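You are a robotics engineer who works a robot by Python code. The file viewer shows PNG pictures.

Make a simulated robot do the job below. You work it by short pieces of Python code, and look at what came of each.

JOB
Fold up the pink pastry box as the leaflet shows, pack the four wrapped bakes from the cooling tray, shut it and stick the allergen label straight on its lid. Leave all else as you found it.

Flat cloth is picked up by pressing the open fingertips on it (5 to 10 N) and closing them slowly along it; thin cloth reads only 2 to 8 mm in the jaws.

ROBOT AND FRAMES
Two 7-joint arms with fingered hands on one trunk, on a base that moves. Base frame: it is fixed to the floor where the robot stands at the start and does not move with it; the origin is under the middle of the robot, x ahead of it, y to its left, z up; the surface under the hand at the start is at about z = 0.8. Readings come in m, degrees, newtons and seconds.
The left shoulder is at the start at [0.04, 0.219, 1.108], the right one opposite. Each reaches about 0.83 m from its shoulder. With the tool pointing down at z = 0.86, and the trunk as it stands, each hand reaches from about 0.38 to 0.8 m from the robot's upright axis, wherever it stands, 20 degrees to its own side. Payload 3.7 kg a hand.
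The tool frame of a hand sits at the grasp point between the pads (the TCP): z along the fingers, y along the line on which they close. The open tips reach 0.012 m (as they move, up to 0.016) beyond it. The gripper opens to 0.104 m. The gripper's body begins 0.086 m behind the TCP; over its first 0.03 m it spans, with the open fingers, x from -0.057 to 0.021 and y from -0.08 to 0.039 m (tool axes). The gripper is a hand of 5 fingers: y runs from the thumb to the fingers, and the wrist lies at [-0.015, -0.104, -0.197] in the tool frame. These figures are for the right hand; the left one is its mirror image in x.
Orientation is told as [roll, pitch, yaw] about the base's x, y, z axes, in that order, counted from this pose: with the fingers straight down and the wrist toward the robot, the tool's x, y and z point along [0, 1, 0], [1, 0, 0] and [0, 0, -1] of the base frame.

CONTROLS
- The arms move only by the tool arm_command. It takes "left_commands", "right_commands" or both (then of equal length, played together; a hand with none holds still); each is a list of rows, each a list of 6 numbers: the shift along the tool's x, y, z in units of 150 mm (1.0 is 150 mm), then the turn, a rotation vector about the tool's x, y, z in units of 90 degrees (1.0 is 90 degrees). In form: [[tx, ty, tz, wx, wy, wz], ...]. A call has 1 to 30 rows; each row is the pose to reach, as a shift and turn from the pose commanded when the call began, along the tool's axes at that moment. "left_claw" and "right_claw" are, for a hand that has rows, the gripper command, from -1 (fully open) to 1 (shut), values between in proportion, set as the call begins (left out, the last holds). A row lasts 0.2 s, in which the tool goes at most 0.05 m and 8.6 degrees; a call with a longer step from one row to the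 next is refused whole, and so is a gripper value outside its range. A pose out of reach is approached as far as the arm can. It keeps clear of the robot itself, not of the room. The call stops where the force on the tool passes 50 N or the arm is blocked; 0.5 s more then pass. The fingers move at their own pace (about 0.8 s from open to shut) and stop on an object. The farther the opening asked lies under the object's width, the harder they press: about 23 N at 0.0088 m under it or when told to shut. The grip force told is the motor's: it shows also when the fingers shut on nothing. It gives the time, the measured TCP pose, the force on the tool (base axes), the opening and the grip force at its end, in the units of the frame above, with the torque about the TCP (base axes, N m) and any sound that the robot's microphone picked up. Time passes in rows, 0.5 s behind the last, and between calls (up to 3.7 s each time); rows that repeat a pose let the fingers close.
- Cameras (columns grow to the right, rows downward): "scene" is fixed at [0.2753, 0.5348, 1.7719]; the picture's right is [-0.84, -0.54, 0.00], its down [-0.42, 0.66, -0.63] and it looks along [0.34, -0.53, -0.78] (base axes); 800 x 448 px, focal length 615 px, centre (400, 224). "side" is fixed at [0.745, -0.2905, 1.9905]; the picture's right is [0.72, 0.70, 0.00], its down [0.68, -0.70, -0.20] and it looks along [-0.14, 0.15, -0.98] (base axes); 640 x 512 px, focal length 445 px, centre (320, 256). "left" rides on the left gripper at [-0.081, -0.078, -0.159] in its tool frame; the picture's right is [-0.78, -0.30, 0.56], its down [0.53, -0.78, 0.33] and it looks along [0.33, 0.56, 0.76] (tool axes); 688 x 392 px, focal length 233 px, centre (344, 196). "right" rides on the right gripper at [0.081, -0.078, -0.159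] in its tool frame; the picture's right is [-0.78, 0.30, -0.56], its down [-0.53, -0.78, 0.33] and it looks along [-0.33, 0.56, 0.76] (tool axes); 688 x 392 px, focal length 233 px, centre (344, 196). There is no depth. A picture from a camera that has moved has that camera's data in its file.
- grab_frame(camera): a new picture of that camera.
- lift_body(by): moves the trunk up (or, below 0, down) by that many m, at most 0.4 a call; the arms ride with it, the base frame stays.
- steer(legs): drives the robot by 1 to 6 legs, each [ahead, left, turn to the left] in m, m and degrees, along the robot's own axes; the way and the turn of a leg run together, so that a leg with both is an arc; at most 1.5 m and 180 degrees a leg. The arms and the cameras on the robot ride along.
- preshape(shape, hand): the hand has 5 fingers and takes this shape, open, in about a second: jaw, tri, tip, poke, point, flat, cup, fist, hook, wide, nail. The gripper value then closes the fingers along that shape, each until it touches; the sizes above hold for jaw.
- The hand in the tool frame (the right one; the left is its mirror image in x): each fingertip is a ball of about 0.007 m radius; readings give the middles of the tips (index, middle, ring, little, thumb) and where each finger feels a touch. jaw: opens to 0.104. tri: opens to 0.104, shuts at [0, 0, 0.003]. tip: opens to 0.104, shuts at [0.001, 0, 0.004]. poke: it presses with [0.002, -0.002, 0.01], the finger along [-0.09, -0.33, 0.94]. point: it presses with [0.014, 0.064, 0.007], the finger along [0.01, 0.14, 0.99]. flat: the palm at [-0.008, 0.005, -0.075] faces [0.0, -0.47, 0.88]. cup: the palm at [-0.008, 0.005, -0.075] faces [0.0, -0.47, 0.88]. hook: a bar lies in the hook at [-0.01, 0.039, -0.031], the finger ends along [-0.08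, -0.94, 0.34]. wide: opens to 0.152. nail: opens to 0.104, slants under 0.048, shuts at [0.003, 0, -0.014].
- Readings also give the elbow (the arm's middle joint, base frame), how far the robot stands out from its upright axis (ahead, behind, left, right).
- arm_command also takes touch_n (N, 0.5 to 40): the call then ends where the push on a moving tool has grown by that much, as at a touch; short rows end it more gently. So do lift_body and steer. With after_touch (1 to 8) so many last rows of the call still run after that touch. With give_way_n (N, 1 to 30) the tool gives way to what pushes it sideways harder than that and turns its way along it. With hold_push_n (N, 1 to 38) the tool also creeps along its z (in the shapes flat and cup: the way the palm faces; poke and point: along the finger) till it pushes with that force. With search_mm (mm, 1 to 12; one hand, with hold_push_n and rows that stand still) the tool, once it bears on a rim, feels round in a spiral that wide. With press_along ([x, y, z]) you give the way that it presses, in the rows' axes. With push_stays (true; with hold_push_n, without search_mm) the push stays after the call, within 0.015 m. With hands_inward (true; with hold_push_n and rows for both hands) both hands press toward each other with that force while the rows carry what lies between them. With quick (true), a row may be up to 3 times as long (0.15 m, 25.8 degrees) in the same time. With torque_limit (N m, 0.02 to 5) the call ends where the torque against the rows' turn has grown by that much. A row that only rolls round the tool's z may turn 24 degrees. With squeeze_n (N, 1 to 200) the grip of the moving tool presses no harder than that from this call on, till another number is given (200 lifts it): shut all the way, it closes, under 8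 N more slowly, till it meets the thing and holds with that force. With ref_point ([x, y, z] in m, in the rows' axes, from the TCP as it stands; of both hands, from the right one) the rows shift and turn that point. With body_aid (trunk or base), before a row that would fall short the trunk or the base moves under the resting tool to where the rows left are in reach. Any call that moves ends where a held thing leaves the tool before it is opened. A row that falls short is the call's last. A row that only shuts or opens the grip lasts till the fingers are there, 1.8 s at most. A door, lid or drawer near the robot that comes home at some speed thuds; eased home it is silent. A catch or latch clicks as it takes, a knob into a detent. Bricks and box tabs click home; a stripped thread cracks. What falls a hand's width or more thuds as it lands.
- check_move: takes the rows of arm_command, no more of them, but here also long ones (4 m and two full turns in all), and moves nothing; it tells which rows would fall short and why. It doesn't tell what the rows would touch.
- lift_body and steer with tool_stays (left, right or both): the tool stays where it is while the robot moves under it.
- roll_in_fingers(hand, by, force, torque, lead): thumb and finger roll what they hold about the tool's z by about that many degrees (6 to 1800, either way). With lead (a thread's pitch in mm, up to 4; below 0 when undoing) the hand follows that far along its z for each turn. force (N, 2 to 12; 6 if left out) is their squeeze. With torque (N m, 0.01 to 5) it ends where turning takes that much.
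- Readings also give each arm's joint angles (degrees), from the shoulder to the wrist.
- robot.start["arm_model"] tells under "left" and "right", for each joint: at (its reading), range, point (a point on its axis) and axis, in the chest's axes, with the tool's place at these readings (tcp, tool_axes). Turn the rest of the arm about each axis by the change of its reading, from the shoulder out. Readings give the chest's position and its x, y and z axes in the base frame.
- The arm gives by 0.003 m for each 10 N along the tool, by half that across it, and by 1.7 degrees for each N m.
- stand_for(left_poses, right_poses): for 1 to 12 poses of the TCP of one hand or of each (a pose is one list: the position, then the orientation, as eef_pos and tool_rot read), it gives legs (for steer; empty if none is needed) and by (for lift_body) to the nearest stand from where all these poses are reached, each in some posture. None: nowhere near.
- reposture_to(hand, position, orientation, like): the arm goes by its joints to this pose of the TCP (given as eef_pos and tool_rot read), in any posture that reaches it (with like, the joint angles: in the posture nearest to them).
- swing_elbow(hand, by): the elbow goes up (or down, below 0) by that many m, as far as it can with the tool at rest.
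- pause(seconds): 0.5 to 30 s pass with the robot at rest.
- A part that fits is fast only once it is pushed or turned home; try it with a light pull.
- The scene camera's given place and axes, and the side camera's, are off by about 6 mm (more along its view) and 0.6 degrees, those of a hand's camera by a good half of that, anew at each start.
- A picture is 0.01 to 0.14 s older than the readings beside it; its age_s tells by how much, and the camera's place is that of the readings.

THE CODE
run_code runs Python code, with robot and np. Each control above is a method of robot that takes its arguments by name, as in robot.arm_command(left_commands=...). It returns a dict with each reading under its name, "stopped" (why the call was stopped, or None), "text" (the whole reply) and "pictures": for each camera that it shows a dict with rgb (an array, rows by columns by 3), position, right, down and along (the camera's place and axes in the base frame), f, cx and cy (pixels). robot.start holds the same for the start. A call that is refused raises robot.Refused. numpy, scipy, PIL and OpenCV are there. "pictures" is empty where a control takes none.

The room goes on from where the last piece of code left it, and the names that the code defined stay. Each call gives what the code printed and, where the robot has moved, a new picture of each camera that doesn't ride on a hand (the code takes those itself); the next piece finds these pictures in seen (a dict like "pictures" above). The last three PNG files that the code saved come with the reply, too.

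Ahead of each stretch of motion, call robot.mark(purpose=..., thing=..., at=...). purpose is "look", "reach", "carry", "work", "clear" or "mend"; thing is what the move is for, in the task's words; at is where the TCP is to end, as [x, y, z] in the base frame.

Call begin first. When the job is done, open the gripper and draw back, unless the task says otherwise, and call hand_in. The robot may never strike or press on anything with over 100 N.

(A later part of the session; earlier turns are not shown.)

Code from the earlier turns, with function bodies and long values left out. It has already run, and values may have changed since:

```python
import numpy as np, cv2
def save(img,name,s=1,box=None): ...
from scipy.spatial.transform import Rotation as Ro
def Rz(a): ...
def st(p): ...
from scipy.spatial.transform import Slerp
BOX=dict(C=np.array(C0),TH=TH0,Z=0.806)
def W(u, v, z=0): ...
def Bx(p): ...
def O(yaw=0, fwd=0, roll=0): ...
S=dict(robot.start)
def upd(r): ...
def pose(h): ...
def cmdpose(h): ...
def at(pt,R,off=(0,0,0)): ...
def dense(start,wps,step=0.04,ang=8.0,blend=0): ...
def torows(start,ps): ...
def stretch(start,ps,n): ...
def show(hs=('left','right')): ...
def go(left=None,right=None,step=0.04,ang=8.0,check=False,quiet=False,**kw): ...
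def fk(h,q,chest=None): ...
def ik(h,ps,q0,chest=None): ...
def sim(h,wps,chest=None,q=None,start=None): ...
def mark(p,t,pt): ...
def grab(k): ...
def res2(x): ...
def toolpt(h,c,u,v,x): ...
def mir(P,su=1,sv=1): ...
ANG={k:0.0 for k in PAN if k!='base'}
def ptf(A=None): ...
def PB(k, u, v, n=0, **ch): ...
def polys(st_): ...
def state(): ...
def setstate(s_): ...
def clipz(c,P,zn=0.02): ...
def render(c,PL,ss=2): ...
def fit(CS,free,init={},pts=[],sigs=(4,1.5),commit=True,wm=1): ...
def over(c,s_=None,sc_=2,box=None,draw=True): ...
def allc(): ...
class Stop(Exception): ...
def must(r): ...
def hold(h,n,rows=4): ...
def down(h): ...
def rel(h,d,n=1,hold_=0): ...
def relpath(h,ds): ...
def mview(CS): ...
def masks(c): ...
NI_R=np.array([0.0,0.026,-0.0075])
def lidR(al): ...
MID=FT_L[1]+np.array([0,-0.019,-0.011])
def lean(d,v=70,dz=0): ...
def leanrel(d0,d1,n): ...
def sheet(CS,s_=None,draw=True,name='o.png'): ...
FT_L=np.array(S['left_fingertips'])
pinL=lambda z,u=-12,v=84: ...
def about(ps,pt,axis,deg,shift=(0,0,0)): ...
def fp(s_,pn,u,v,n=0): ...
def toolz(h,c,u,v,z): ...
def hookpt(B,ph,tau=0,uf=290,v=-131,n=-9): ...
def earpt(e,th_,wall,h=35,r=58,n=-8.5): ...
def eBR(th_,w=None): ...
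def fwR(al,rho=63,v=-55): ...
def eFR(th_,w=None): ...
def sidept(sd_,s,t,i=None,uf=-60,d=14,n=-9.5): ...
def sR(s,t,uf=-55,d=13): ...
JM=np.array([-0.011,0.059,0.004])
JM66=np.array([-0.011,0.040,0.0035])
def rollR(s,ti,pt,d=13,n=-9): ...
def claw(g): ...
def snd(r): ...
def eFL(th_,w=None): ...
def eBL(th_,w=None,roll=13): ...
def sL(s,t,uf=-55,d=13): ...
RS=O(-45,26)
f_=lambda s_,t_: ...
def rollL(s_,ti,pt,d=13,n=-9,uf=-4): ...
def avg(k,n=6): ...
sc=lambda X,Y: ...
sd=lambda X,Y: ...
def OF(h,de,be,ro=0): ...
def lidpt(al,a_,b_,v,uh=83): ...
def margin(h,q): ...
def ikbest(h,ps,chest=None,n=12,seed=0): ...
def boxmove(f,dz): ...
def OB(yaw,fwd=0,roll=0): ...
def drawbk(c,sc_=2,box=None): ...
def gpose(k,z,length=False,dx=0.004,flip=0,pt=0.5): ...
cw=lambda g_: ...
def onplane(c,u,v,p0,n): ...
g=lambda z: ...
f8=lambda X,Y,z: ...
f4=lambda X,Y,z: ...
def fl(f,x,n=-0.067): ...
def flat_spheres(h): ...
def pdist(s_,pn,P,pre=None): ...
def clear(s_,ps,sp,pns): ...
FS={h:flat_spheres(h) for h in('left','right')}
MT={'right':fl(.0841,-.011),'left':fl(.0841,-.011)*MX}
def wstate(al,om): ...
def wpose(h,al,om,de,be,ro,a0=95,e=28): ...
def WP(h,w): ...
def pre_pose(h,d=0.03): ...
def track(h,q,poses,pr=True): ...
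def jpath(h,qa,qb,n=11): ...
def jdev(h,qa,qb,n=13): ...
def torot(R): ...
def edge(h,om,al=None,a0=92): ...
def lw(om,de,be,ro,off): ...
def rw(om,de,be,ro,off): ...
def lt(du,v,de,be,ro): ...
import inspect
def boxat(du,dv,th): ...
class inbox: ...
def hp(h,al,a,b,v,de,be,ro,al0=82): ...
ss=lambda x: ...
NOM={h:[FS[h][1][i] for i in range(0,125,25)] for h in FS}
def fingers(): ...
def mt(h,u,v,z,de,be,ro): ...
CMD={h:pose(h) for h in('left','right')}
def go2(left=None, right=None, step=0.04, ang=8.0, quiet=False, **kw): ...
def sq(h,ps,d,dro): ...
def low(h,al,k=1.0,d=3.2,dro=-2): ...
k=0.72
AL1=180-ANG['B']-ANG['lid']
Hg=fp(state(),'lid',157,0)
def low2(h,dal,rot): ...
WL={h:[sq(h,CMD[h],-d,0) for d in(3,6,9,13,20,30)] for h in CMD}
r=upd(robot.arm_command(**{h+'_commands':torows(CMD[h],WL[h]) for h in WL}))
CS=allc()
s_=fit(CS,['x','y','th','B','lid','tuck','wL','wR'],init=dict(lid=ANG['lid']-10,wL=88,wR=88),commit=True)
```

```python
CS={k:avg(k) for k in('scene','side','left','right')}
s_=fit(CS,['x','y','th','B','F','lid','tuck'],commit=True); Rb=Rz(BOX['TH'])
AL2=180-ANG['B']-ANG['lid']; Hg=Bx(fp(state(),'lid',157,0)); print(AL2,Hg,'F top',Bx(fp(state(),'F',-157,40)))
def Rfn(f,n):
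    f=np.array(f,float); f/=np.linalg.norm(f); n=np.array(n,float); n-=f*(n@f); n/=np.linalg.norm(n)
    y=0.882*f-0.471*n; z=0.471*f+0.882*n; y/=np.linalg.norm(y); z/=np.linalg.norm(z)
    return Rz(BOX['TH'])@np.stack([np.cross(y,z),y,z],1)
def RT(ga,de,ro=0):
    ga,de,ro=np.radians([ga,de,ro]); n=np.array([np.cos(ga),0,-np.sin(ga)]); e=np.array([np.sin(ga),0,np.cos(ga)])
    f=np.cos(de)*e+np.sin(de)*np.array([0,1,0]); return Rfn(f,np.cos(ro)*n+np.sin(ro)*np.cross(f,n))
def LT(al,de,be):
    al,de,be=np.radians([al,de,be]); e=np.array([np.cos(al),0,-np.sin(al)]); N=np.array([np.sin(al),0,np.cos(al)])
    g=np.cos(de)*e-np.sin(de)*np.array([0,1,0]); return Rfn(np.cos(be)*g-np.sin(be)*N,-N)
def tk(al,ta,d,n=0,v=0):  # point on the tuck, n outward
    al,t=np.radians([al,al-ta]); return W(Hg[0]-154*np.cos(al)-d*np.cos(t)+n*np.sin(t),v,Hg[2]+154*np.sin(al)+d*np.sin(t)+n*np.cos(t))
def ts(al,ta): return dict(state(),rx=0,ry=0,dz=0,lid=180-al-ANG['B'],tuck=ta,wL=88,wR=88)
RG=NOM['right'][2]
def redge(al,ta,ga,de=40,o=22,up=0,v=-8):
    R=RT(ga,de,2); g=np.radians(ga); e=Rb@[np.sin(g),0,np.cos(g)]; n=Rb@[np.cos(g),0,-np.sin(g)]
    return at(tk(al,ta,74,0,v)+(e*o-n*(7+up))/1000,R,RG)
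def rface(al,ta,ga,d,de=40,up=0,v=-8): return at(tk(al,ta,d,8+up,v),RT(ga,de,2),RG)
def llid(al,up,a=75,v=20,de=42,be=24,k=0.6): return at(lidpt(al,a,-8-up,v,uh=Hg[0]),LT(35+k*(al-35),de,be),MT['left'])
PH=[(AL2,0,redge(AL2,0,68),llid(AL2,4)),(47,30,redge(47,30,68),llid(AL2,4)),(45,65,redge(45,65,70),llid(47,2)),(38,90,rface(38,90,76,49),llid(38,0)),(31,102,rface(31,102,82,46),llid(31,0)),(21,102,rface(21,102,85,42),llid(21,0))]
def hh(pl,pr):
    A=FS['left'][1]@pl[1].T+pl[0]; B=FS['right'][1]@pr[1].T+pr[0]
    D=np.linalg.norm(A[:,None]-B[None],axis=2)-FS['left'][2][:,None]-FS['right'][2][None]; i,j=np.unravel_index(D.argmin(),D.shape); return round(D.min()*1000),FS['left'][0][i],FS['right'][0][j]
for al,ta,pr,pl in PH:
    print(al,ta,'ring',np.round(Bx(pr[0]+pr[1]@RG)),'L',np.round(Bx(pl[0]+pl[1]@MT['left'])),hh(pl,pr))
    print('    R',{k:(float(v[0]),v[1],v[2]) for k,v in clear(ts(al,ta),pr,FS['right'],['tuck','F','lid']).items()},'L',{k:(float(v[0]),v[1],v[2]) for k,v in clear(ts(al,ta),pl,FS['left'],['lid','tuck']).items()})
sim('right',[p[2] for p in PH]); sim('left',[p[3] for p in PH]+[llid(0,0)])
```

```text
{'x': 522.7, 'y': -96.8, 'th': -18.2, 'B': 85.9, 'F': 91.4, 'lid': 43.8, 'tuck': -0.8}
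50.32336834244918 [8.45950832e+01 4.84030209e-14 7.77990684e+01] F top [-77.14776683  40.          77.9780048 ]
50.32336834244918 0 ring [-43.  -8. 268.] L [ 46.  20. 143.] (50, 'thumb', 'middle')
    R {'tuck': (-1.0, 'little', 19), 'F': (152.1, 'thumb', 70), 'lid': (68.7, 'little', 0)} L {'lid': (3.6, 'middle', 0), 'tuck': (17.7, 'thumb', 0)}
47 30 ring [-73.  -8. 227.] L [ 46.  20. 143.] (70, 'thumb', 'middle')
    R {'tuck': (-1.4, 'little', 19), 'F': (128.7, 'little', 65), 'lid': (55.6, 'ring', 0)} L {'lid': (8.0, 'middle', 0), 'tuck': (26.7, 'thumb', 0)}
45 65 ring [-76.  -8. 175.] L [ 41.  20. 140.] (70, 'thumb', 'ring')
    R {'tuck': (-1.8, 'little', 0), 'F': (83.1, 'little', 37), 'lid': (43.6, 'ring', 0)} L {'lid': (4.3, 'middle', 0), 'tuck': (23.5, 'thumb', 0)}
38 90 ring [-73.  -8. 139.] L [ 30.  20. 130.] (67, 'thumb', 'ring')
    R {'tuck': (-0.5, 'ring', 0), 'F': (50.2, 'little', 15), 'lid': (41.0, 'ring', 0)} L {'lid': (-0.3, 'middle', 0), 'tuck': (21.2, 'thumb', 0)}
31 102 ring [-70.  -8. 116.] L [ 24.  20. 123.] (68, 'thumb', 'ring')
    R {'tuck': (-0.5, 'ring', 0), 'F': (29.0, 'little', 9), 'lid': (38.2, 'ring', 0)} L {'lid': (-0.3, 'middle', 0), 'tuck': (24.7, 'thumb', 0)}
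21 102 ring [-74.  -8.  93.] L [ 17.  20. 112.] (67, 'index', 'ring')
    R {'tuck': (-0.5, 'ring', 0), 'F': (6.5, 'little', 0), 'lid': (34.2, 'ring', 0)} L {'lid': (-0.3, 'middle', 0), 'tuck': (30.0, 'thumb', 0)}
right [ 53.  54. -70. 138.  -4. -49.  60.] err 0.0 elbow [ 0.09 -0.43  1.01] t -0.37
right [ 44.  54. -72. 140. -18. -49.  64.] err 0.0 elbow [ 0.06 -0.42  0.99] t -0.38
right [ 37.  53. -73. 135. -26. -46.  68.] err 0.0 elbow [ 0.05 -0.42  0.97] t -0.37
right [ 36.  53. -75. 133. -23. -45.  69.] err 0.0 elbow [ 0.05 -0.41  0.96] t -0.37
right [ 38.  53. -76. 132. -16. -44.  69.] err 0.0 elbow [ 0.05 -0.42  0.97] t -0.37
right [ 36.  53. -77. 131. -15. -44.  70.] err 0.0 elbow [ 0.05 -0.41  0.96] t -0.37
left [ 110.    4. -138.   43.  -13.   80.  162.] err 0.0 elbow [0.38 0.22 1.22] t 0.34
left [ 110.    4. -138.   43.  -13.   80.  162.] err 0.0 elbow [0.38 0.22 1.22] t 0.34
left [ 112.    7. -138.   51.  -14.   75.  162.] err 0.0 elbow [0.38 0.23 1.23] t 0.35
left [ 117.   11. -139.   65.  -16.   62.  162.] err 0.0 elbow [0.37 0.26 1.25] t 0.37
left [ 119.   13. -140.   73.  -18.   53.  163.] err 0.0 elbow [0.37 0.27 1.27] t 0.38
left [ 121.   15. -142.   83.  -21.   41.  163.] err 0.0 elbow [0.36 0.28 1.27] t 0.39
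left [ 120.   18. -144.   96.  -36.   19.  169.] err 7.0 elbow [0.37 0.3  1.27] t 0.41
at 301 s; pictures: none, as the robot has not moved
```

```python
def rinterp(Ra,Rb_,f): return Slerp([0,1],Ro.from_matrix([Ra,Rb_]))([f]).as_matrix()[0]
def simq(h,wps,q=None,start=None,pr=True):
    q=np.array(S[h+'_joint angles']) if q is None else q; start=pose(h) if start is None else start; m=999; em=0
    for w in wps:
        for ps in dense(start,[w],0.03,7): q,e=ik(h,ps,q); m=min(m,margin(h,q)); em=max(em,e)
        start=w; js=fk(h,q)[2]
        if pr: print('  ',h,np.round(q),'elbow',np.round(js[3],2),'t %.2f'%st(js[3])[1])
    return round(m),round(em,1),q
for de,be in((42,24),(30,20),(55,18),(65,18),(20,20)):
    kw=dict(de=de,be=be); F0=llid(AL2,4,**kw)
    Ra=OF('left',12,32,0)
    wps=[at(W(5,165,175),OF('left',5,18,3),MT['left']),at(W(35,165,205),Ra,MT['left']),at(W(62,110,195),rinterp(Ra,F0[1],0.6),MT['left']),at(W(56,45,160),F0[1],MT['left']),F0,llid(31,0,**kw),llid(0,0,**kw)]
    print(de,be,simq('left',wps)[:2],{k:(float(v[0]),v[1],v[2]) for k,v in clear(ts(AL2,0),F0,FS['left'],['lid','tuck']).items()},hh(F0,PH[0][2]))
```

```text
left [ 33.  49. -39. 129.  30. -43. 133.] elbow [0.26 0.47 0.95] t 0.53
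   left [ 56.  47. -42. 115.  67. -57. 114.] elbow [0.32 0.45 1.01] t 0.53
   left [ 73.  31. -47.  73.  98. -88.  37.] elbow [0.38 0.36 1.06] t 0.47
   left [  87.    8.  -59.   36.   92. -105.   -5.] elbow [0.4  0.23 1.12] t 0.35
   left [  84.    8.  -59.   43.   92. -102.   -0.] elbow [0.4  0.23 1.11] t 0.35
   left [ 75.  20. -58.  73.  87. -92.  10.] elbow [0.39 0.3  1.06] t 0.42
   left [ 63.  31. -60.  98.  70. -75.  14.] elbow [0.36 0.36 1.01] t 0.46
42 24 (10, np.float64(0.0)) {'lid': (3.6, 'middle', 0), 'tuck': (17.7, 'thumb', 0)} (50, 'thumb', 'middle')
   left [ 33.  49. -39. 129.  30. -43. 133.] elbow [0.26 0.47 0.95] t 0.53
   left [ 56.  47. -42. 115.  67. -57. 114.] elbow [0.32 0.45 1.01] t 0.53
   left [ 75.  31. -50.  79.  93. -86.  48.] elbow [0.38 0.36 1.07] t 0.47
   left [  86.   13.  -61.   55.   89. -101.   16.] elbow [0.4  0.26 1.11] t 0.38
   left [ 83.  12. -62.  59.  88. -98.  20.] elbow [0.4  0.25 1.1 ] t 0.37
   left [ 76.  22. -62.  85.  80. -89.  29.] elbow [0.39 0.31 1.06] t 0.42
   left [ 64.  31. -67. 107.  58. -74.  36.] elbow [0.36 0.36 1.01] t 0.47
30 20 (14, np.float64(0.0)) {'lid': (3.6, 'middle', 0), 'tuck': (14.3, 'thumb', 0)} (29, 'thumb', 'middle')
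   left [ 33.  49. -39. 129.  30. -43. 133.] elbow [0.26 0.47 0.95] t 0.53
   left [ 56.  47. -42. 115.  67. -57. 114.] elbow [0.32 0.45 1.01] t 0.53
   left [ 67.  33. -43.  74. 102. -84.  28.] elbow [0.37 0.37 1.03] t 0.48
   left [  83.   11.  -54.   35.   96. -102.  -18.] elbow [0.4  0.25 1.1 ] t 0.37
   left [ 79.  12. -54.  43.  96. -99. -14.] elbow [0.39 0.25 1.08] t 0.37
   left [ 69.  23. -53.  70.  92. -88.  -8.] elbow [0.38 0.32 1.03] t 0.43
   left [ 56.  32. -53.  91.  79. -70. -10.] elbow [0.35 0.37 0.98] t 0.47
55 18 (13, np.float64(0.0)) {'lid': (3.6, 'middle', 0), 'tuck': (12.2, 'thumb', 0)} (64, 'thumb', 'middle')
   left [ 33.  49. -39. 129.  30. -43. 133.] elbow [0.26 0.47 0.95] t 0.53
   left [ 56.  47. -42. 115.  67. -57. 114.] elbow [0.32 0.45 1.01] t 0.53
   left [ 65.  32. -40.  70. 106. -85.  19.] elbow [0.37 0.37 1.03] t 0.47
   left [  88.    2.  -53.    8.   97. -107.  -41.] elbow [0.39 0.2  1.13] t 0.32
   left [  84.    3.  -53.   17.   97. -104.  -36.] elbow [0.39 0.21 1.1 ] t 0.33
   left [ 69.  19. -50.  57.  96. -92. -24.] elbow [0.38 0.3  1.03] t 0.41
   left [ 57.  28. -49.  80.  87. -75. -28.] elbow [0.35 0.35 0.98] t 0.45
65 18 (6, np.float64(7.6)) {'lid': (3.6, 'middle', 0), 'tuck': (13.5, 'thumb', 0)} (74, 'thumb', 'middle')
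   left [ 33.  49. -39. 129.  30. -43. 133.] elbow [0.26 0.47 0.95] t 0.53
   left [ 56.  47. -42. 115.  67. -57. 114.] elbow [0.32 0.45 1.01] t 0.53
   left [ 78.  30. -53.  80.  90. -88.  56.] elbow [0.39 0.35 1.08] t 0.46
   left [  88.   11.  -64.   58.   86. -102.   28.] elbow [0.4  0.25 1.12] t 0.37
   left [  86.   10.  -65.   61.   85. -100.   32.] elbow [0.4  0.24 1.11] t 0.36
   left [ 79.  19. -67.  87.  76. -91.  42.] elbow [0.39 0.29 1.08] t 0.41
   left [ 68.  28. -73. 109.  51. -79.  53.] elbow [0.38 0.34 1.03] t 0.45
20 20 (13, np.float64(0.0)) {'lid': (3.6, 'middle', 0), 'tuck': (15.6, 'thumb', 4)} (14, 'thumb', 'middle')
at 301 s; pictures: none, as the robot has not moved
```

```python
kw=dict(de=43,be=21,k=0.55)
F0=llid(AL2,5,**kw); Ra=OF('left',12,32,0)
WLl=[at(W(5,165,175),OF('left',5,18,3),MT['left']),at(W(38,165,205),Ra,MT['left']),at(W(68,115,195),rinterp(Ra,F0[1],0.6),MT['left']),at(W(60,50,162),F0[1],MT['left']),F0]
E0=redge(AL2,0,68,up=8); Rs_=CMD['right'][1]
WLr=[at(W(-14,-168,190),rinterp(Rs_,E0[1],0.2),RG),at(W(-28,-160,265),rinterp(Rs_,E0[1],0.55),RG),at(W(-44,-105,296),rinterp(Rs_,E0[1],0.9),RG),at(W(-48,-40,292),E0[1],RG),E0]
def plan2(l,r_,step=0.04,ang=8):
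    pl={h:dense(CMD[h],w,step,ang) for h,w in(('left',l),('right',r_))}; n=max(len(v) for v in pl.values()); return {h:stretch(CMD[h],v,n) for h,v in pl.items()}
pl=plan2(WLl,WLr); st_=ts(AL2,0)
for a,b in zip(pl['left'],pl['right']):
    print(hh(a,b),'L',min((float(v[0]),k,v[1]) for k,v in clear(st_,a,FS['left'],['lid','tuck','wL','tL']).items()),'R',min((float(v[0]),k,v[1]) for k,v in clear(st_,b,FS['right'],['lid','tuck','wR','tR']).items()))
print(simq('left',WLl)[:2],simq('right',WLr)[:2])
r=robot.check_move(**{h+'_commands':torows(CMD[h],pl[h]) for h in pl}); print(r['text'])
```

```text
(282, 'thumb', 'thumb') L (26.2, 'wL', 'little') R (28.1, 'wR', 'little')
(298, 'thumb', 'thumb') L (34.6, 'wL', 'little') R (35.0, 'wR', 'middle')
(310, 'thumb', 'thumb') L (44.0, 'wL', 'ring') R (39.9, 'wR', 'middle')
(311, 'thumb', 'thumb') L (45.6, 'wL', 'ring') R (45.1, 'tuck', 'index')
(311, 'thumb', 'thumb') L (47.6, 'wL', 'ring') R (43.2, 'tuck', 'index')
(310, 'thumb', 'index') L (52.9, 'wL', 'ring') R (40.9, 'tuck', 'index')
(301, 'thumb', 'index') L (54.2, 'lid', 'ring') R (39.7, 'tuck', 'index')
(292, 'thumb', 'index') L (54.8, 'lid', 'ring') R (40.0, 'tuck', 'index')
(282, 'thumb', 'index') L (55.0, 'lid', 'ring') R (40.1, 'tuck', 'index')
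(272, 'thumb', 'index') L (54.7, 'lid', 'ring') R (40.7, 'tuck', 'index')
(257, 'thumb', 'index') L (53.9, 'lid', 'ring') R (37.9, 'tuck', 'index')
(243, 'thumb', 'index') L (52.6, 'lid', 'ring') R (36.3, 'tuck', 'index')
(228, 'thumb', 'index') L (50.8, 'lid', 'ring') R (34.4, 'tuck', 'middle')
(213, 'thumb', 'index') L (48.6, 'lid', 'ring') R (32.5, 'tuck', 'middle')
(195, 'thumb', 'index') L (44.5, 'lid', 'ring') R (31.5, 'tuck', 'middle')
(177, 'thumb', 'index') L (42.1, 'lid', 'ring') R (30.2, 'tuck', 'middle')
(148, 'thumb', 'middle') L (39.5, 'lid', 'ring') R (26.6, 'tuck', 'ring')
(120, 'thumb', 'middle') L (34.2, 'lid', 'middle') R (24.0, 'tuck', 'ring')
(95, 'thumb', 'middle') L (26.3, 'lid', 'middle') R (19.9, 'tuck', 'little')
(54, 'thumb', 'middle') L (4.6, 'lid', 'middle') R (7.0, 'tuck', 'little')
Traceback (most recent call last):
  File "code144", line 12, in <module>
    print(simq('left',WLl)[:2],simq('right',WLr)[:2])
          ~~~~^^^^^^^^^^^^
  File "code143", line 8, in simq
    if pr: print('  ',h,np.round(q),'elbow',np.round(js[3],2),'t %.2f'%st(js[3])[1])
                                                                       ~~^^^^^^^
  File "code7", line 4, in st
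    def st(p): return np.array([p[0]*np.cos(a)+p[1]*np.sin(a), -p[0]*np.sin(a)+p[1]*np.cos(a)])
                                     ~~~~~~^^^
ValueError: setting an array element with a sequence. The requested array has an inhomogeneous shape after 2 dimensions. The detected shape was (2, 3) + inhomogeneous part.
at 301 s; pictures: none, as the robot has not moved
```

```python
def st(p,_a=np.radians(-20.1)): return np.array([p[0]*np.cos(_a)+p[1]*np.sin(_a), -p[0]*np.sin(_a)+p[1]*np.cos(_a)])
import types,dis
for n_,f_ in list(globals().items()):
    if isinstance(f_,types.FunctionType) and f_.__code__.co_filename.startswith('code'):
        def gl(c): 
            s={i.argval for i in dis.get_instructions(c) if i.opname=='LOAD_GLOBAL'}
            for k in c.co_consts:
                if isinstance(k,types.CodeType): s|=gl(k)
            return s
        g_=[x for x in gl(f_.__code__) if len(x)<=2 and x not in('np','S','W','Bx','Rz','Ro','st','at','O','OF','fk','ik','R0','MT','AM','fp','FS','Z6')]
        if g_: print(n_,g_,end='; ')
print()
print(simq('left',WLl)[:2],simq('right',WLr)[:2])
r=robot.check_move(**{h+'_commands':torows(CMD[h],pl[h]) for h in pl}); print(r['text'])
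```

```text
res ['P0']; cam ['CD']; rectb ['C0']; res2 ['nv']; pinL ['Rl']; lean ['Rt']; hookpt ['PB']; earpt ['PB']; eBR ['IO']; fwR ['TO', 'PB']; eFR ['TO']; sidept ['PB']; sR ['TT']; eBL ['IO', 'MX']; eFL ['MX', 'TO']; sL ['MX', 'TT']; f_ ['sL']; rollL ['MX']; boxmove ['p', 'R', 'c1', 'c0']; gpose ['OB', 'BK']; drawbk ['BK']; f8 ['SD', 'bp']; f4 ['bp', 'c']; flat_spheres ['MX', 'fl']; pre_pose ['WP', 'WS']; lw ['Rb', 'cL']; rw ['Rb', 'cR']; lt ['tl']; fingers ['Rb']; sq ['Rb']; low ['sq', 'Hg']; low2 ['Hg']; tk ['Hg']; redge ['tk', 'Rb', 'RT', 'RG']; rface ['RT', 'tk', 'RG']; llid ['Hg', 'LT']; 
   left [ 33.  49. -39. 129.  30. -43. 133.] elbow [0.26 0.47 0.95] t 0.53
   left [ 56.  47. -42. 114.  67. -57. 114.] elbow [0.32 0.45 1.01] t 0.53
   left [ 72.  32. -47.  74.  98. -86.  36.] elbow [0.38 0.36 1.05] t 0.47
   left [  85.   12.  -57.   43.   93. -102.   -4.] elbow [0.4  0.25 1.11] t 0.37
   left [ 81.  12. -58.  51.  92. -99.   2.] elbow [0.4  0.25 1.09] t 0.37
   right [ -3.  48. -20. 132. -28. -20. 142.] elbow [-0.06 -0.38  0.91] t -0.38
   right [ 11.  71. -30. 137. -25. -23. 124.] elbow [-0.05 -0.45  1.02] t -0.44
   right [ 42.  75. -54. 141.  -1. -31.  75.] elbow [-0.01 -0.46  1.06] t -0.44
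   right [ 52.  61. -63. 141.   3. -45.  57.] elbow [ 0.05 -0.44  1.03] t -0.40
   right [ 50.  53. -65. 139.  -1. -50.  56.] elbow [ 0.08 -0.42  1.  ] t -0.37
(13, np.float64(0.0)) (3, np.float64(0.6))
every row is in reach
left fingertips at the last pose, as now bent (base frame): [[0.556, -0.098, 0.964], [0.573, -0.093, 0.944], [0.588, -0.075, 0.941], [0.603, -0.045, 0.951], [0.536, -0.083, 1.01]]
right fingertips at the last pose, as now bent (base frame): [[0.459, -0.048, 1.07], [0.478, -0.065, 1.075], [0.477, -0.089, 1.077], [0.461, -0.12, 1.075], [0.411, -0.04, 1.049]]
at 301 s; pictures: scene, side
```

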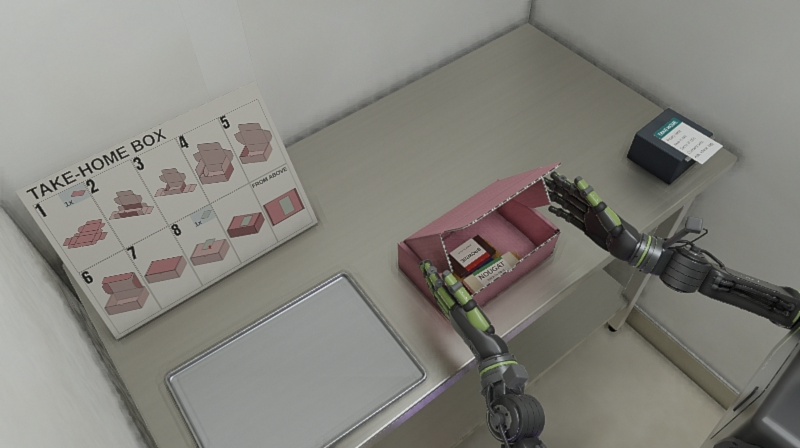

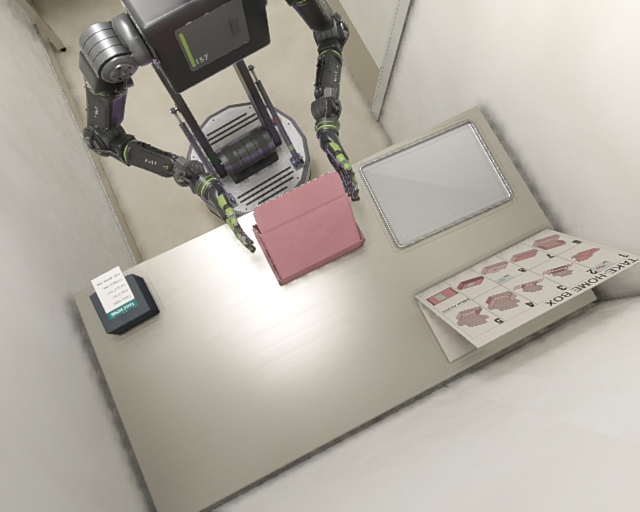

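```python
WLr=[at(W(-2,-165,190),rinterp(Rs_,E0[1],0.2),RG),at(W(-5,-152,265),rinterp(Rs_,E0[1],0.55),RG),at(W(-20,-95,298),rinterp(Rs_,E0[1],0.9),RG),at(W(-38,-30,290),E0[1],RG),E0]
pl=plan2(WLl,WLr,0.035,7.5)
print(min(min(float(v[0]) for v in clear(st_,b_,FS['right'],['lid','tuck','wR','tR']).values()) for b_ in pl['right'][:-1]))
for h in pl: pl[h]=pl[h][:-1]+dense(pl[h][-2],[pl[h][-1]],0.012,8)[:5]
n_=max(len(v) for v in pl.values())
for h in pl: pl[h]=pl[h]+[{'left':F0,'right':E0}[h]]*(n_+1-len(pl[h]))
mark('reach','tuck flap and lid of the pastry box',E0[0])
r=upd(robot.arm_command(**{h+'_commands':torows(CMD[h],pl[h]) for h in pl}))
for h in pl: CMD[h]=pl[h][-1]
CS=allc(); s_=fit(CS,['x','y','th','lid','tuck'],commit=False); sheet(CS,s_); show()
for h in CMD: print(np.round(Rb.T@(pose(h)[0]-CMD[h][0])*1000,1))
```

```text
15.2
{'x': 517.5, 'y': -96.3, 'th': -18.8, 'lid': 41.6, 'tuck': -2.8}
left box [-35.   81.1 175.4] rot [-30.9, 24.0, -66.0] F(box) [ 0.1 -0.6 -0.5] gap 0.0 grip 0.1 flat elbow t,z 0.385 1.1003 q [82.3, 14.5, -62.9, 53.8, 97.0, -95.9, 3.1]
   index [ 34.1   8.9 161.2] middle [ 47.1  19.5 141.6] thumb [  9.2  16.6 207.8]
right box [-94.6 -28.9 184. ] rot [-16.6, -43.9, 32.1] F(box) [-0.2 -0.8  0.3] gap 0.0 grip 0.0 flat elbow t,z -0.372 1.0197 q [54.5, 53.8, -71.0, 138.9, -4.4, -50.6, 60.8]
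   index [-75.   25.2 267.7] middle [-51.5  15.5 272.9] thumb [-122.8   17.9  247.9]
   t 306.7 stopped None []
[ 0.4 -0.8 -1.8]
[ 0.2  0.6 -0.8]
at 307 s; pictures: scene, side, o.png
```

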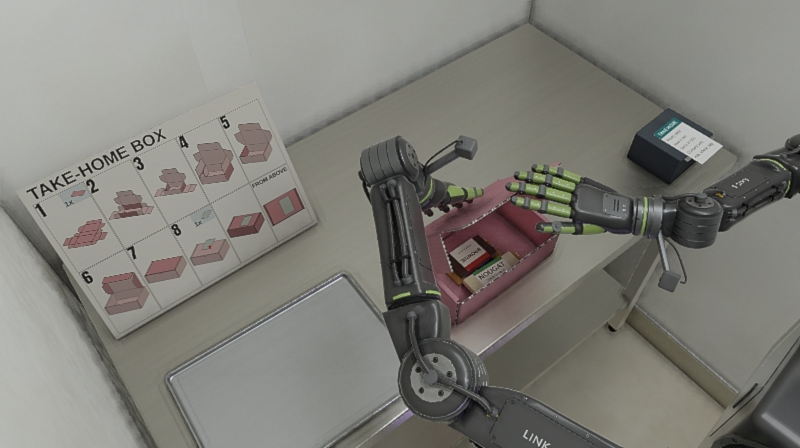

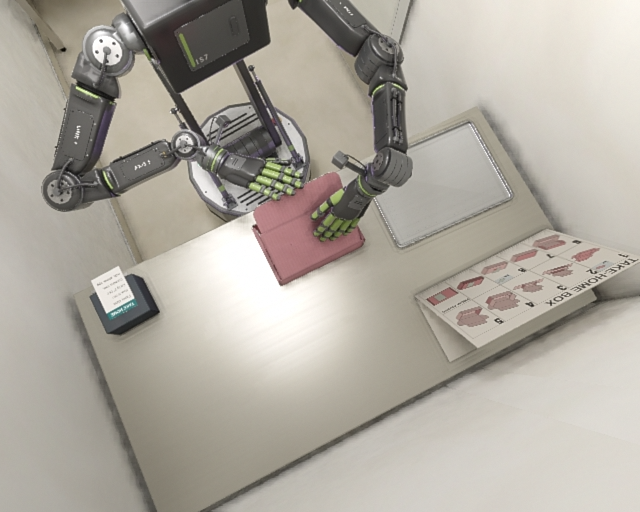

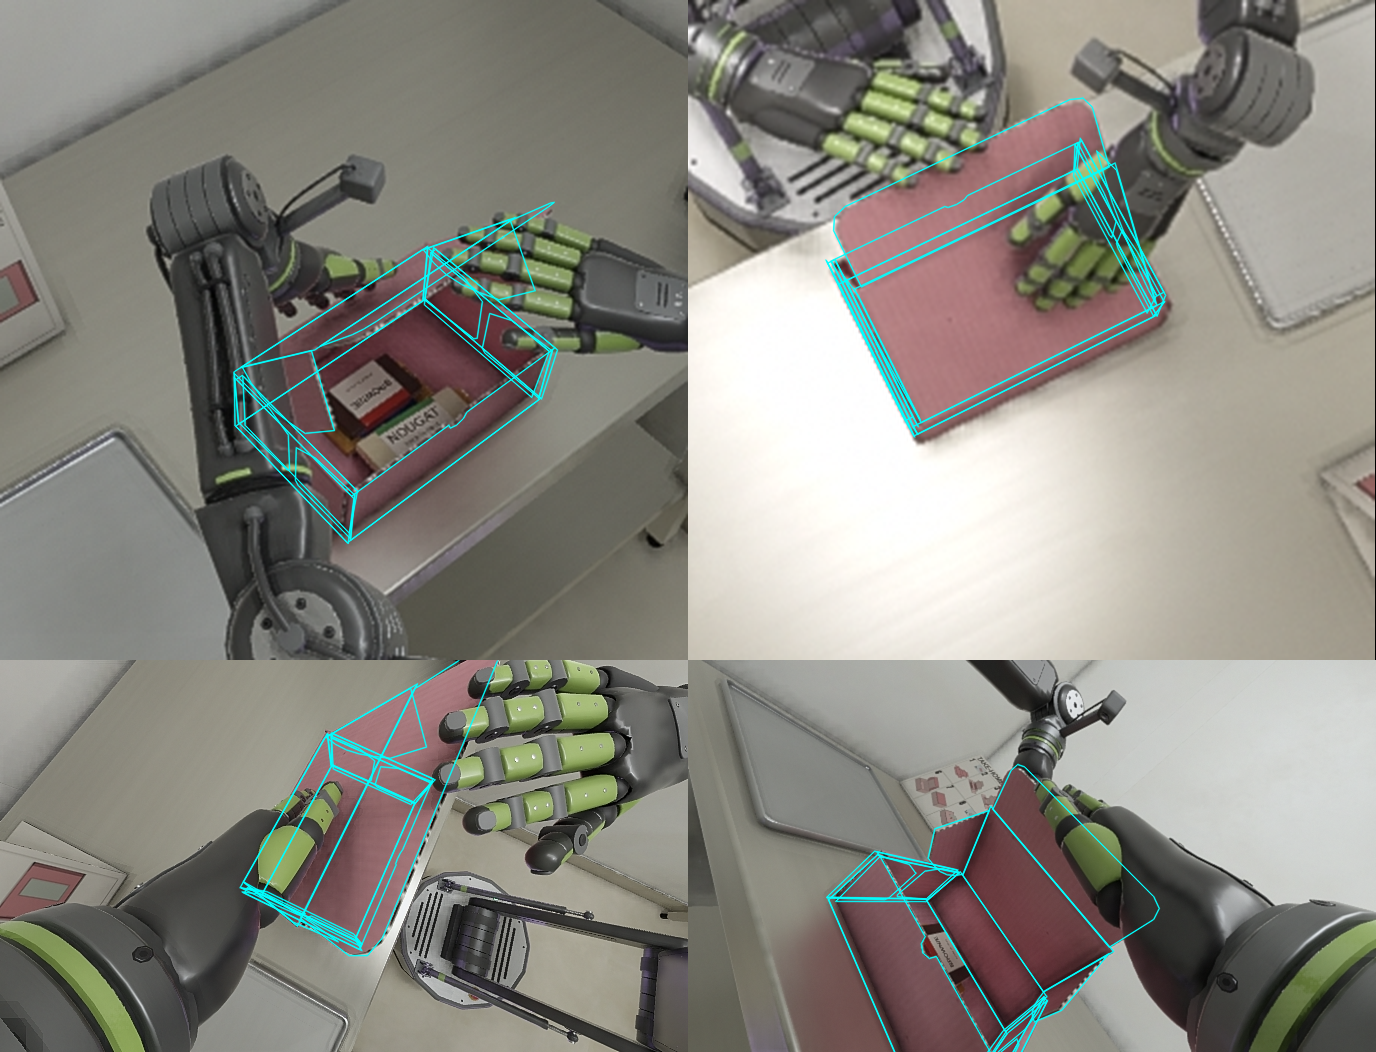

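```python
def shift(ps,d): return (ps[0]+Rb@np.array(d,float)/1000,ps[1])
Lb=llid(46,0.0,a=13,v=-8,de=43,be=21,k=0.55)
WLl=[llid(AL2,6,a=45,v=5,**kw),llid(48,5,a=16,v=-8,**kw),Lb]
print(simq('left',WLl)[:2],{k:(float(v[0]),v[1],v[2]) for k,v in clear(ts(AL2,0),Lb,FS['left'],['lid','tuck','B']).items()})
e48=np.array([np.cos(np.radians(48)),0,-np.sin(np.radians(48))])
P1_=[(AL2,0,66,0),(46.5,10,63,1),(43,20,62,2.5),(40.5,30,62,3),(39.5,42,62,3),(39,52,62,2.5)]
WLr=[shift(redge(al,ta,ga),e48*c_) for al,ta,ga,c_ in P1_]
print(simq('right',WLr[1::2])[:2], [hh(Lb,w_) for w_ in WLr])
mark('reach','lid hinge, as a backstop',Lb[0])
r=must(go2(WLl,[redge(AL2,0,66,up=3)],step=0.018,ang=4))
mark('work','tuck flap of the pastry box',WLr[-1][0])
r=go2(None,WLr,step=0.009,ang=3,quiet=True)
CS=allc(); s_=fit(CS,['x','y','th','lid','tuck'],init=dict(lid=180-ANG['B']-39,tuck=50),commit=False); sheet(CS,s_); show(); print('alpha',180-s_['B']-s_['lid'])
```

```text
left [ 83.   8. -64.  41.  95. -94.  -3.] elbow [0.4  0.23 1.1 ] t 0.35
   left [ 83.   3. -65.  32.  94. -91.  -9.] elbow [0.39 0.2  1.1 ] t 0.32
   left [ 81.   5. -65.  37.  94. -90.  -7.] elbow [0.39 0.21 1.09] t 0.33
(20, np.float64(0.0)) {'lid': (-1.4, 'middle', 0), 'tuck': (23.6, 'thumb', 89), 'B': (5.8, 'ring', 0)}
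   right [ 45.  54. -72. 138. -22. -47.  64.] elbow [ 0.07 -0.42  0.99] t -0.37
   right [ 35.  53. -73. 136. -37. -46.  69.] elbow [ 0.05 -0.42  0.97] t -0.37
   right [ 30.  52. -74. 132. -46. -43.  74.] elbow [ 0.04 -0.41  0.95] t -0.37
(5, np.float64(0.0)) [(53, 'cam', 'middle'), (78, 'cam', 'middle'), (94, 'thumb', 'middle'), (101, 'thumb', 'middle'), (105, 'thumb', 'middle'), (106, 'thumb', 'ring')]
left box [ -2.   53.1 122.6] rot [-29.0, 22.9, -65.3] F(box) [ 0.3  0.1 -0.6] gap 0.0 grip 0.1 flat elbow t,z 0.336 1.0932 q [81.0, 5.0, -64.5, 37.5, 92.7, -90.2, -6.8]
   index [ 67.5 -19.  110.4] middle [81.2 -8.4 91.4] thumb [ 41.  -11.7 156.2]
right box [-90.9 -28.3 178.3] rot [-18.7, -45.3, 33.6] F(box) [ 0.  -0.1  0.1] gap 0.0 grip 0.1 flat elbow t,z -0.371 1.0142 q [52.2, 53.5, -70.8, 137.7, -9.0, -48.8, 61.4]
   index [-74.3  25.6 262.8] middle [-51.   15.9 268.8] thumb [-121.4   18.3  241.3]
   t 308.2 stopped None []
{'x': 537.9, 'y': -99.9, 'th': -18.0, 'lid': 71.6, 'tuck': 5.3}
left box [ -1.8  53.3 122.3] rot [-29.0, 22.4, -65.3] F(box) [0.2 0.7 0.3] gap 0.0 grip 0.0 flat elbow t,z 0.334 1.0877 q [81.2, 5.2, -64.3, 37.6, 92.8, -90.3, -6.8]
   index [ 67.8 -18.8 111. ] middle [82.  -9.8 93.4] thumb [ 41.  -11.2 156.5]
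right box [-130.   -29.4   76.9] rot [-24.1, -47.9, 37.3] F(box) [-2.6  0.4  1.9] gap 0.0 grip 0.1 flat elbow t,z -0.373 0.9471 q [31.0, 51.7, -74.9, 132.2, -45.7, -44.6, 73.6]
   index [-119.9   24.6  162.4] middle [-97.2  14.9 170.2] thumb [-165.2   17.5  137.2]
   t 311.7 stopped None ['right_touch: [[0.009, 0.0989, -0.0212], [-0.0087, 0.0863, -0.029], -, [-0.0518, 0.0558, -0.0473], -]']
alpha 22.548671768738558
at 312 s; pictures: scene, side, o.png
```

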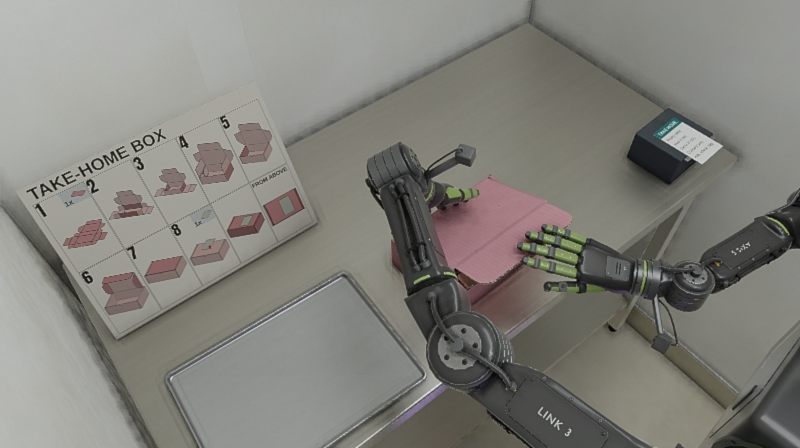

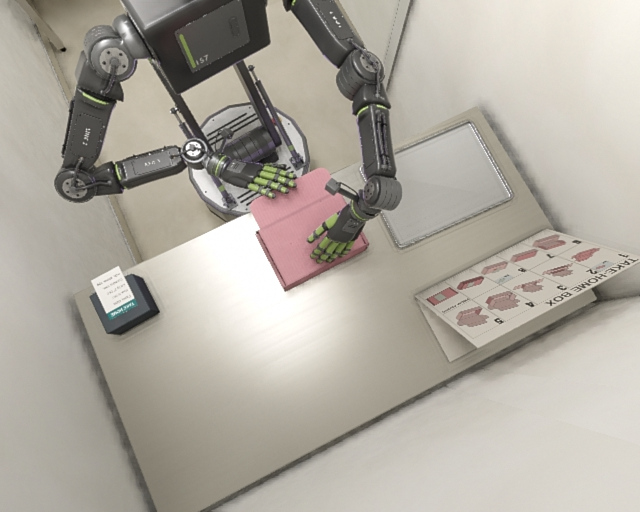

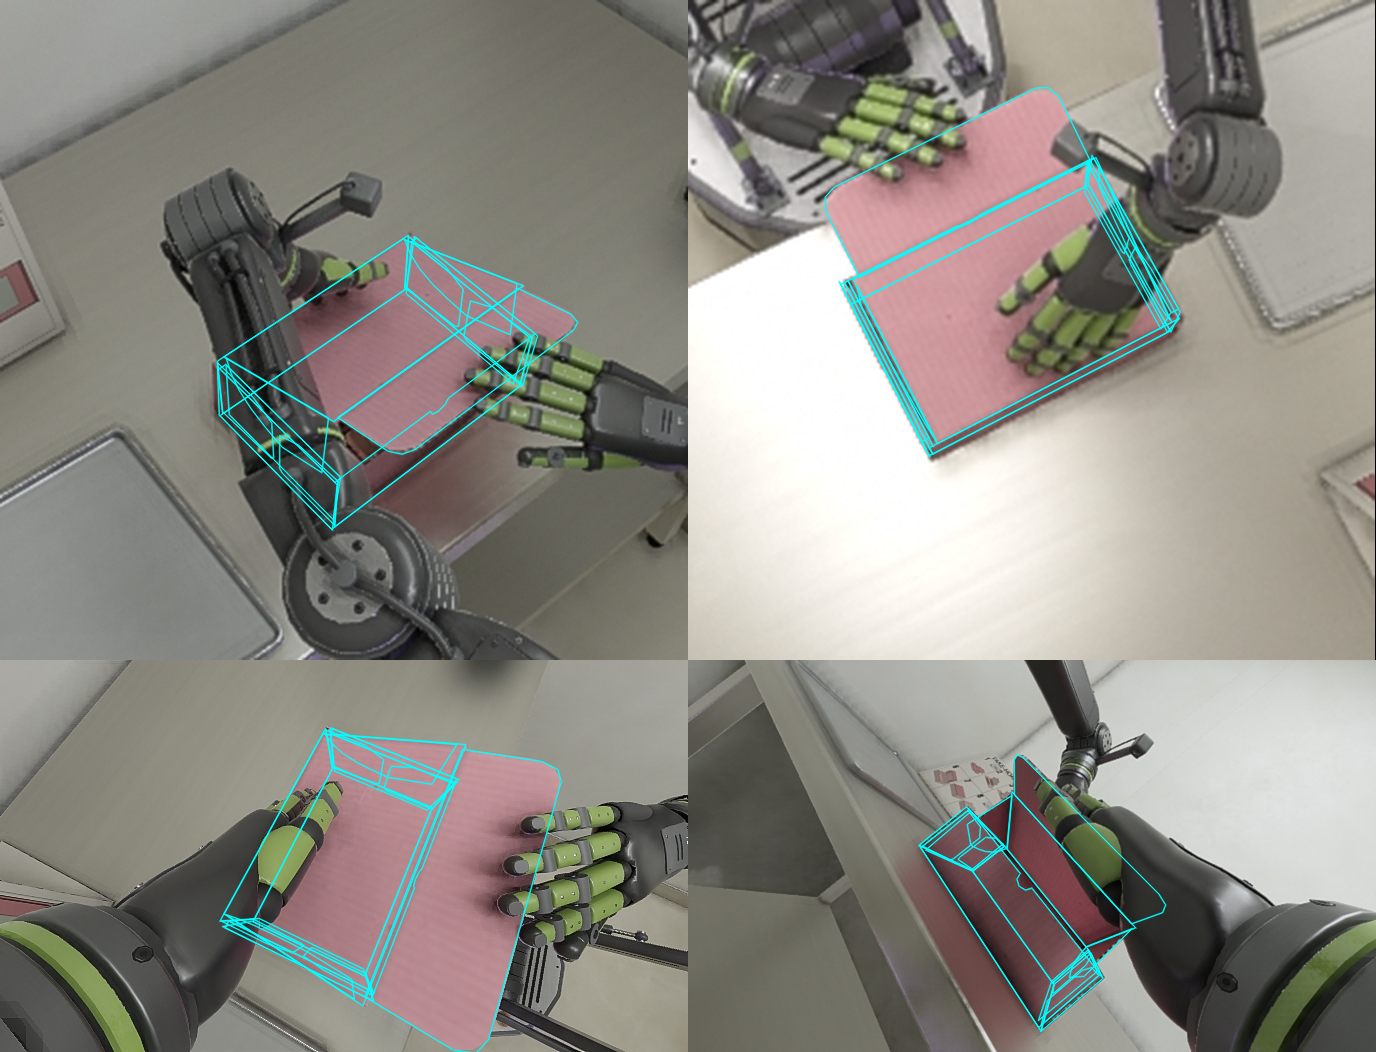

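```python
setstate(s_); CS={k:avg(k) for k in('scene','side','left','right')}
s_=fit(CS,['x','y','th','B','F','lid','tuck'],init=dict(F=90),commit=True); Rb=Rz(BOX['TH'])
AL3=180-ANG['B']-ANG['lid']; Hg=Bx(fp(state(),'lid',157,0)); print(AL3,Hg,'F top',Bx(fp(state(),'F',-157,40)),'edge',Bx(fp(state(),'tuck',385,0)))
show()
for h in CMD:
    p,R=pose(h); print(h,np.round([Bx(p+R@np.array(t)) for t in S[h+'_fingertips']],1).tolist(),[np.round(Bx(p+R@np.array(t)),1).tolist() if t is not None else None for t in S[h+'_touch']])
A=over(CS['side'],None,5,(265,175,400,305),True); B_=over(CS['right'],None,3.3,(220,85,430,282),True)
save(np.hstack([A,B_[:650]]),'z.png')
Rl_=CMD['left'][1]
for u_,z_ in((93,70),(95,70),(97,70),(95,67),(97,66),(99,64)):
    ps=at(W(u_,-15,z_),Rl_,MT['left']); Pw=FS['left'][1]@ps[1].T+ps[0]; st_=ts(30,30); pre=polys(st_)
    d=np.minimum(pdist(st_,'lid',Pw,pre)[0],pdist(st_,'B',Pw,pre)[0])-FS['left'][2]*1000
    print(u_,z_,{n_:round(float(min(d[i] for i in range(len(d)) if FS['left'][0][i]==n_)),1) for n_ in('index','middle','ring','little','thumb')},np.round(simq('left',[ps],pr=False)[2]))
```

```text
{'x': 539.0, 'y': -100.2, 'th': -18.0, 'B': 86.9, 'F': 90.1, 'lid': 70.5, 'tuck': 5.6}
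22.562270844302077 [ 8.32242415e+01 -7.18231883e-16  7.78855300e+01] F top [-78.9243707   40.          77.99996333] edge [-1.29786110e+02  3.34114443e-15  1.58508913e+02]
left box [-18.2  51.5 122.3] rot [-29.0, 22.4, -65.3] F(box) [0.2 0.7 0.3] gap 0.0 grip 0.0 flat elbow t,z 0.334 1.0877 q [81.2, 5.2, -64.3, 37.6, 92.8, -90.3, -6.8]
   index [ 51.2 -20.9 111. ] middle [ 65.5 -12.   93.4] thumb [ 24.4 -13.2 156.5]
right box [-146.6  -30.8   76.9] rot [-24.1, -47.9, 37.3] F(box) [-2.6  0.4  1.9] gap 0.0 grip 0.1 flat elbow t,z -0.373 0.9471 q [31.0, 51.7, -74.9, 132.2, -45.7, -44.6, 73.6]
   index [-136.4   23.2  162.4] middle [-113.7   13.4  170.2] thumb [-181.6   16.3  137.2]
   t 311.7 stopped None ['right_touch: [[0.009, 0.0989, -0.0212], [-0.0087, 0.0863, -0.029], -, [-0.0518, 0.0558, -0.0473], -]']
left [[51.2, -20.9, 111.0], [65.5, -12.0, 93.4], [74.5, 10.6, 89.3], [78.8, 43.9, 98.6], [24.4, -13.2, 156.5]] [None, [60.0, -10.6, 89.5], [67.6, 12.6, 86.7], None, None]
right [[-136.4, 23.2, 162.4], [-113.7, 13.4, 170.2], [-107.3, -10.0, 173.5], [-111.5, -43.3, 169.3], [-181.6, 16.3, 137.2]] [[-129.4, 23.8, 160.8], [-129.6, 0.7, 161.1], None, [-129.5, -55.2, 161.4], None]
93 70 {'index': -2.1, 'middle': -2.0, 'ring': 4.3, 'little': 12.0, 'thumb': 22.6} [ 85.  -8. -65.   8.  93. -88. -23.]
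95 70 {'index': -1.1, 'middle': -0.2, 'ring': 6.2, 'little': 13.8, 'thumb': 23.6} [ 85.  -8. -65.   8.  93. -88. -23.]
97 70 {'index': -0.1, 'middle': 1.6, 'ring': 8.0, 'little': 15.6, 'thumb': 24.6} [ 85.  -8. -65.   8.  93. -88. -23.]
95 67 {'index': -3.7, 'middle': -1.2, 'ring': 5.1, 'little': 12.6, 'thumb': 21.0} [ 85.  -8. -65.   8.  93. -88. -23.]
97 66 {'index': -3.6, 'middle': 0.1, 'ring': 6.5, 'little': 14.0, 'thumb': 21.1} [ 85.  -8. -65.   8.  93. -87. -23.]
99 64 {'index': -4.3, 'middle': 1.3, 'ring': 7.6, 'little': 15.0, 'thumb': 20.4} [ 85.  -8. -65.   8.  92. -87. -23.]
at 312 s; pictures: z.png
```

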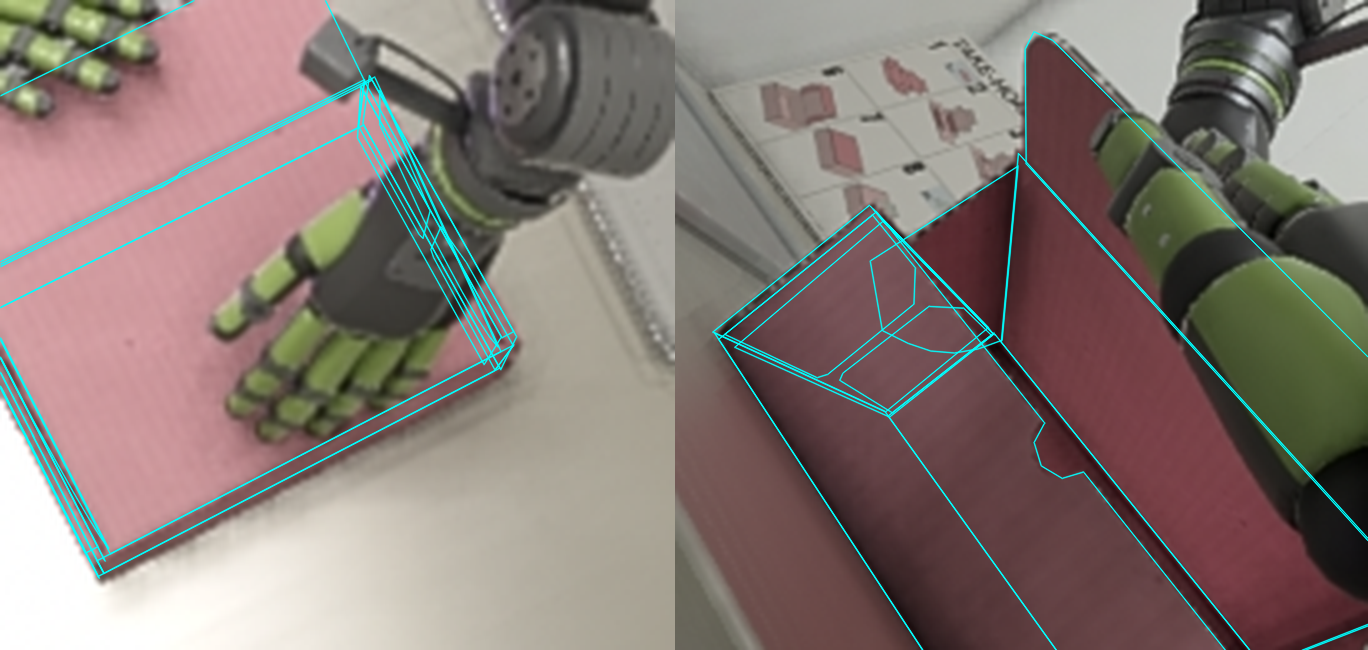

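```python
def lclear(ps,al,ta=30):
    Pw=FS['left'][1]@ps[1].T+ps[0]; st_=ts(al,ta); pre=polys(st_)
    d=np.minimum(np.minimum(pdist(st_,'lid',Pw,pre)[0],pdist(st_,'B',Pw,pre)[0]),pdist(st_,'tuck',Pw,pre)[0])-FS['left'][2]*1000
    return {n_:round(float(min(d[i] for i in range(len(d)) if FS['left'][0][i]==n_)),1) for n_ in('index','middle','ring','little','thumb','palm')}
for ae,de,be in((46,38,8),(52,35,4),(55,40,2),(50,30,6),(56,30,2),(60,35,0)):
    R_=LT(ae,de,be)
    for u_ in np.arange(110,85,-0.5):
        ps=at(W(u_,-22,69),R_,MT['left']); c_=lclear(ps,24)
        if min(c_.values())<0.3: break
    print((ae,de,be),u_,c_,lclear(ps,36),np.round(simq('left',[ps],pr=False)[2]))
```

```text
(46, 38, 8) 100.0 {'index': 0.2, 'middle': 0.7, 'ring': 2.8, 'little': 5.6, 'thumb': 24.9, 'palm': 37.1} {'index': -0.3, 'middle': 0.6, 'ring': 2.7, 'little': 5.5, 'thumb': 13.9, 'palm': 29.0} [ 77.   6. -64.  41.  89. -78.   1.]
(52, 35, 4) 99.0 {'index': 0.9, 'middle': 0.0, 'ring': 1.0, 'little': 2.6, 'thumb': 27.9, 'palm': 37.9} {'index': 0.4, 'middle': -0.1, 'ring': 1.0, 'little': 2.5, 'thumb': 17.1, 'palm': 28.9} [ 77.   5. -65.  41.  89. -78.   6.]
(55, 40, 2) 99.0 {'index': 2.1, 'middle': 0.2, 'ring': 0.8, 'little': 2.0, 'thumb': 29.9, 'palm': 33.6} {'index': 1.5, 'middle': 0.2, 'ring': 0.8, 'little': 1.9, 'thumb': 19.2, 'palm': 26.2} [ 77.   4. -62.  35.  93. -80.  -1.]
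(50, 30, 6) 99.0 {'index': 0.1, 'middle': 0.1, 'ring': 1.3, 'little': 3.1, 'thumb': 26.8, 'palm': 42.4} {'index': -0.2, 'middle': -0.0, 'ring': 1.3, 'little': 3.1, 'thumb': 16.2, 'palm': 32.0} [ 79.   4. -67.  44.  86. -79.  13.]
(56, 30, 2) 98.5 {'index': 1.1, 'middle': 0.1, 'ring': 0.4, 'little': 1.4, 'thumb': 29.9, 'palm': 42.4} {'index': 0.9, 'middle': 0.0, 'ring': 0.4, 'little': 1.4, 'thumb': 19.6, 'palm': 32.2} [ 79.   3. -67.  41.  87. -80.  13.]
(60, 35, 0) 98.0 {'index': 2.4, 'middle': 0.1, 'ring': 0.0, 'little': 0.5, 'thumb': 33.1, 'palm': 39.0} {'index': 2.0, 'middle': -0.0, 'ring': -0.0, 'little': 0.5, 'thumb': 22.8, 'palm': 30.4} [ 79.   2. -64.  33.  91. -82.   5.]
at 312 s; pictures: none, as the robot has not moved
```

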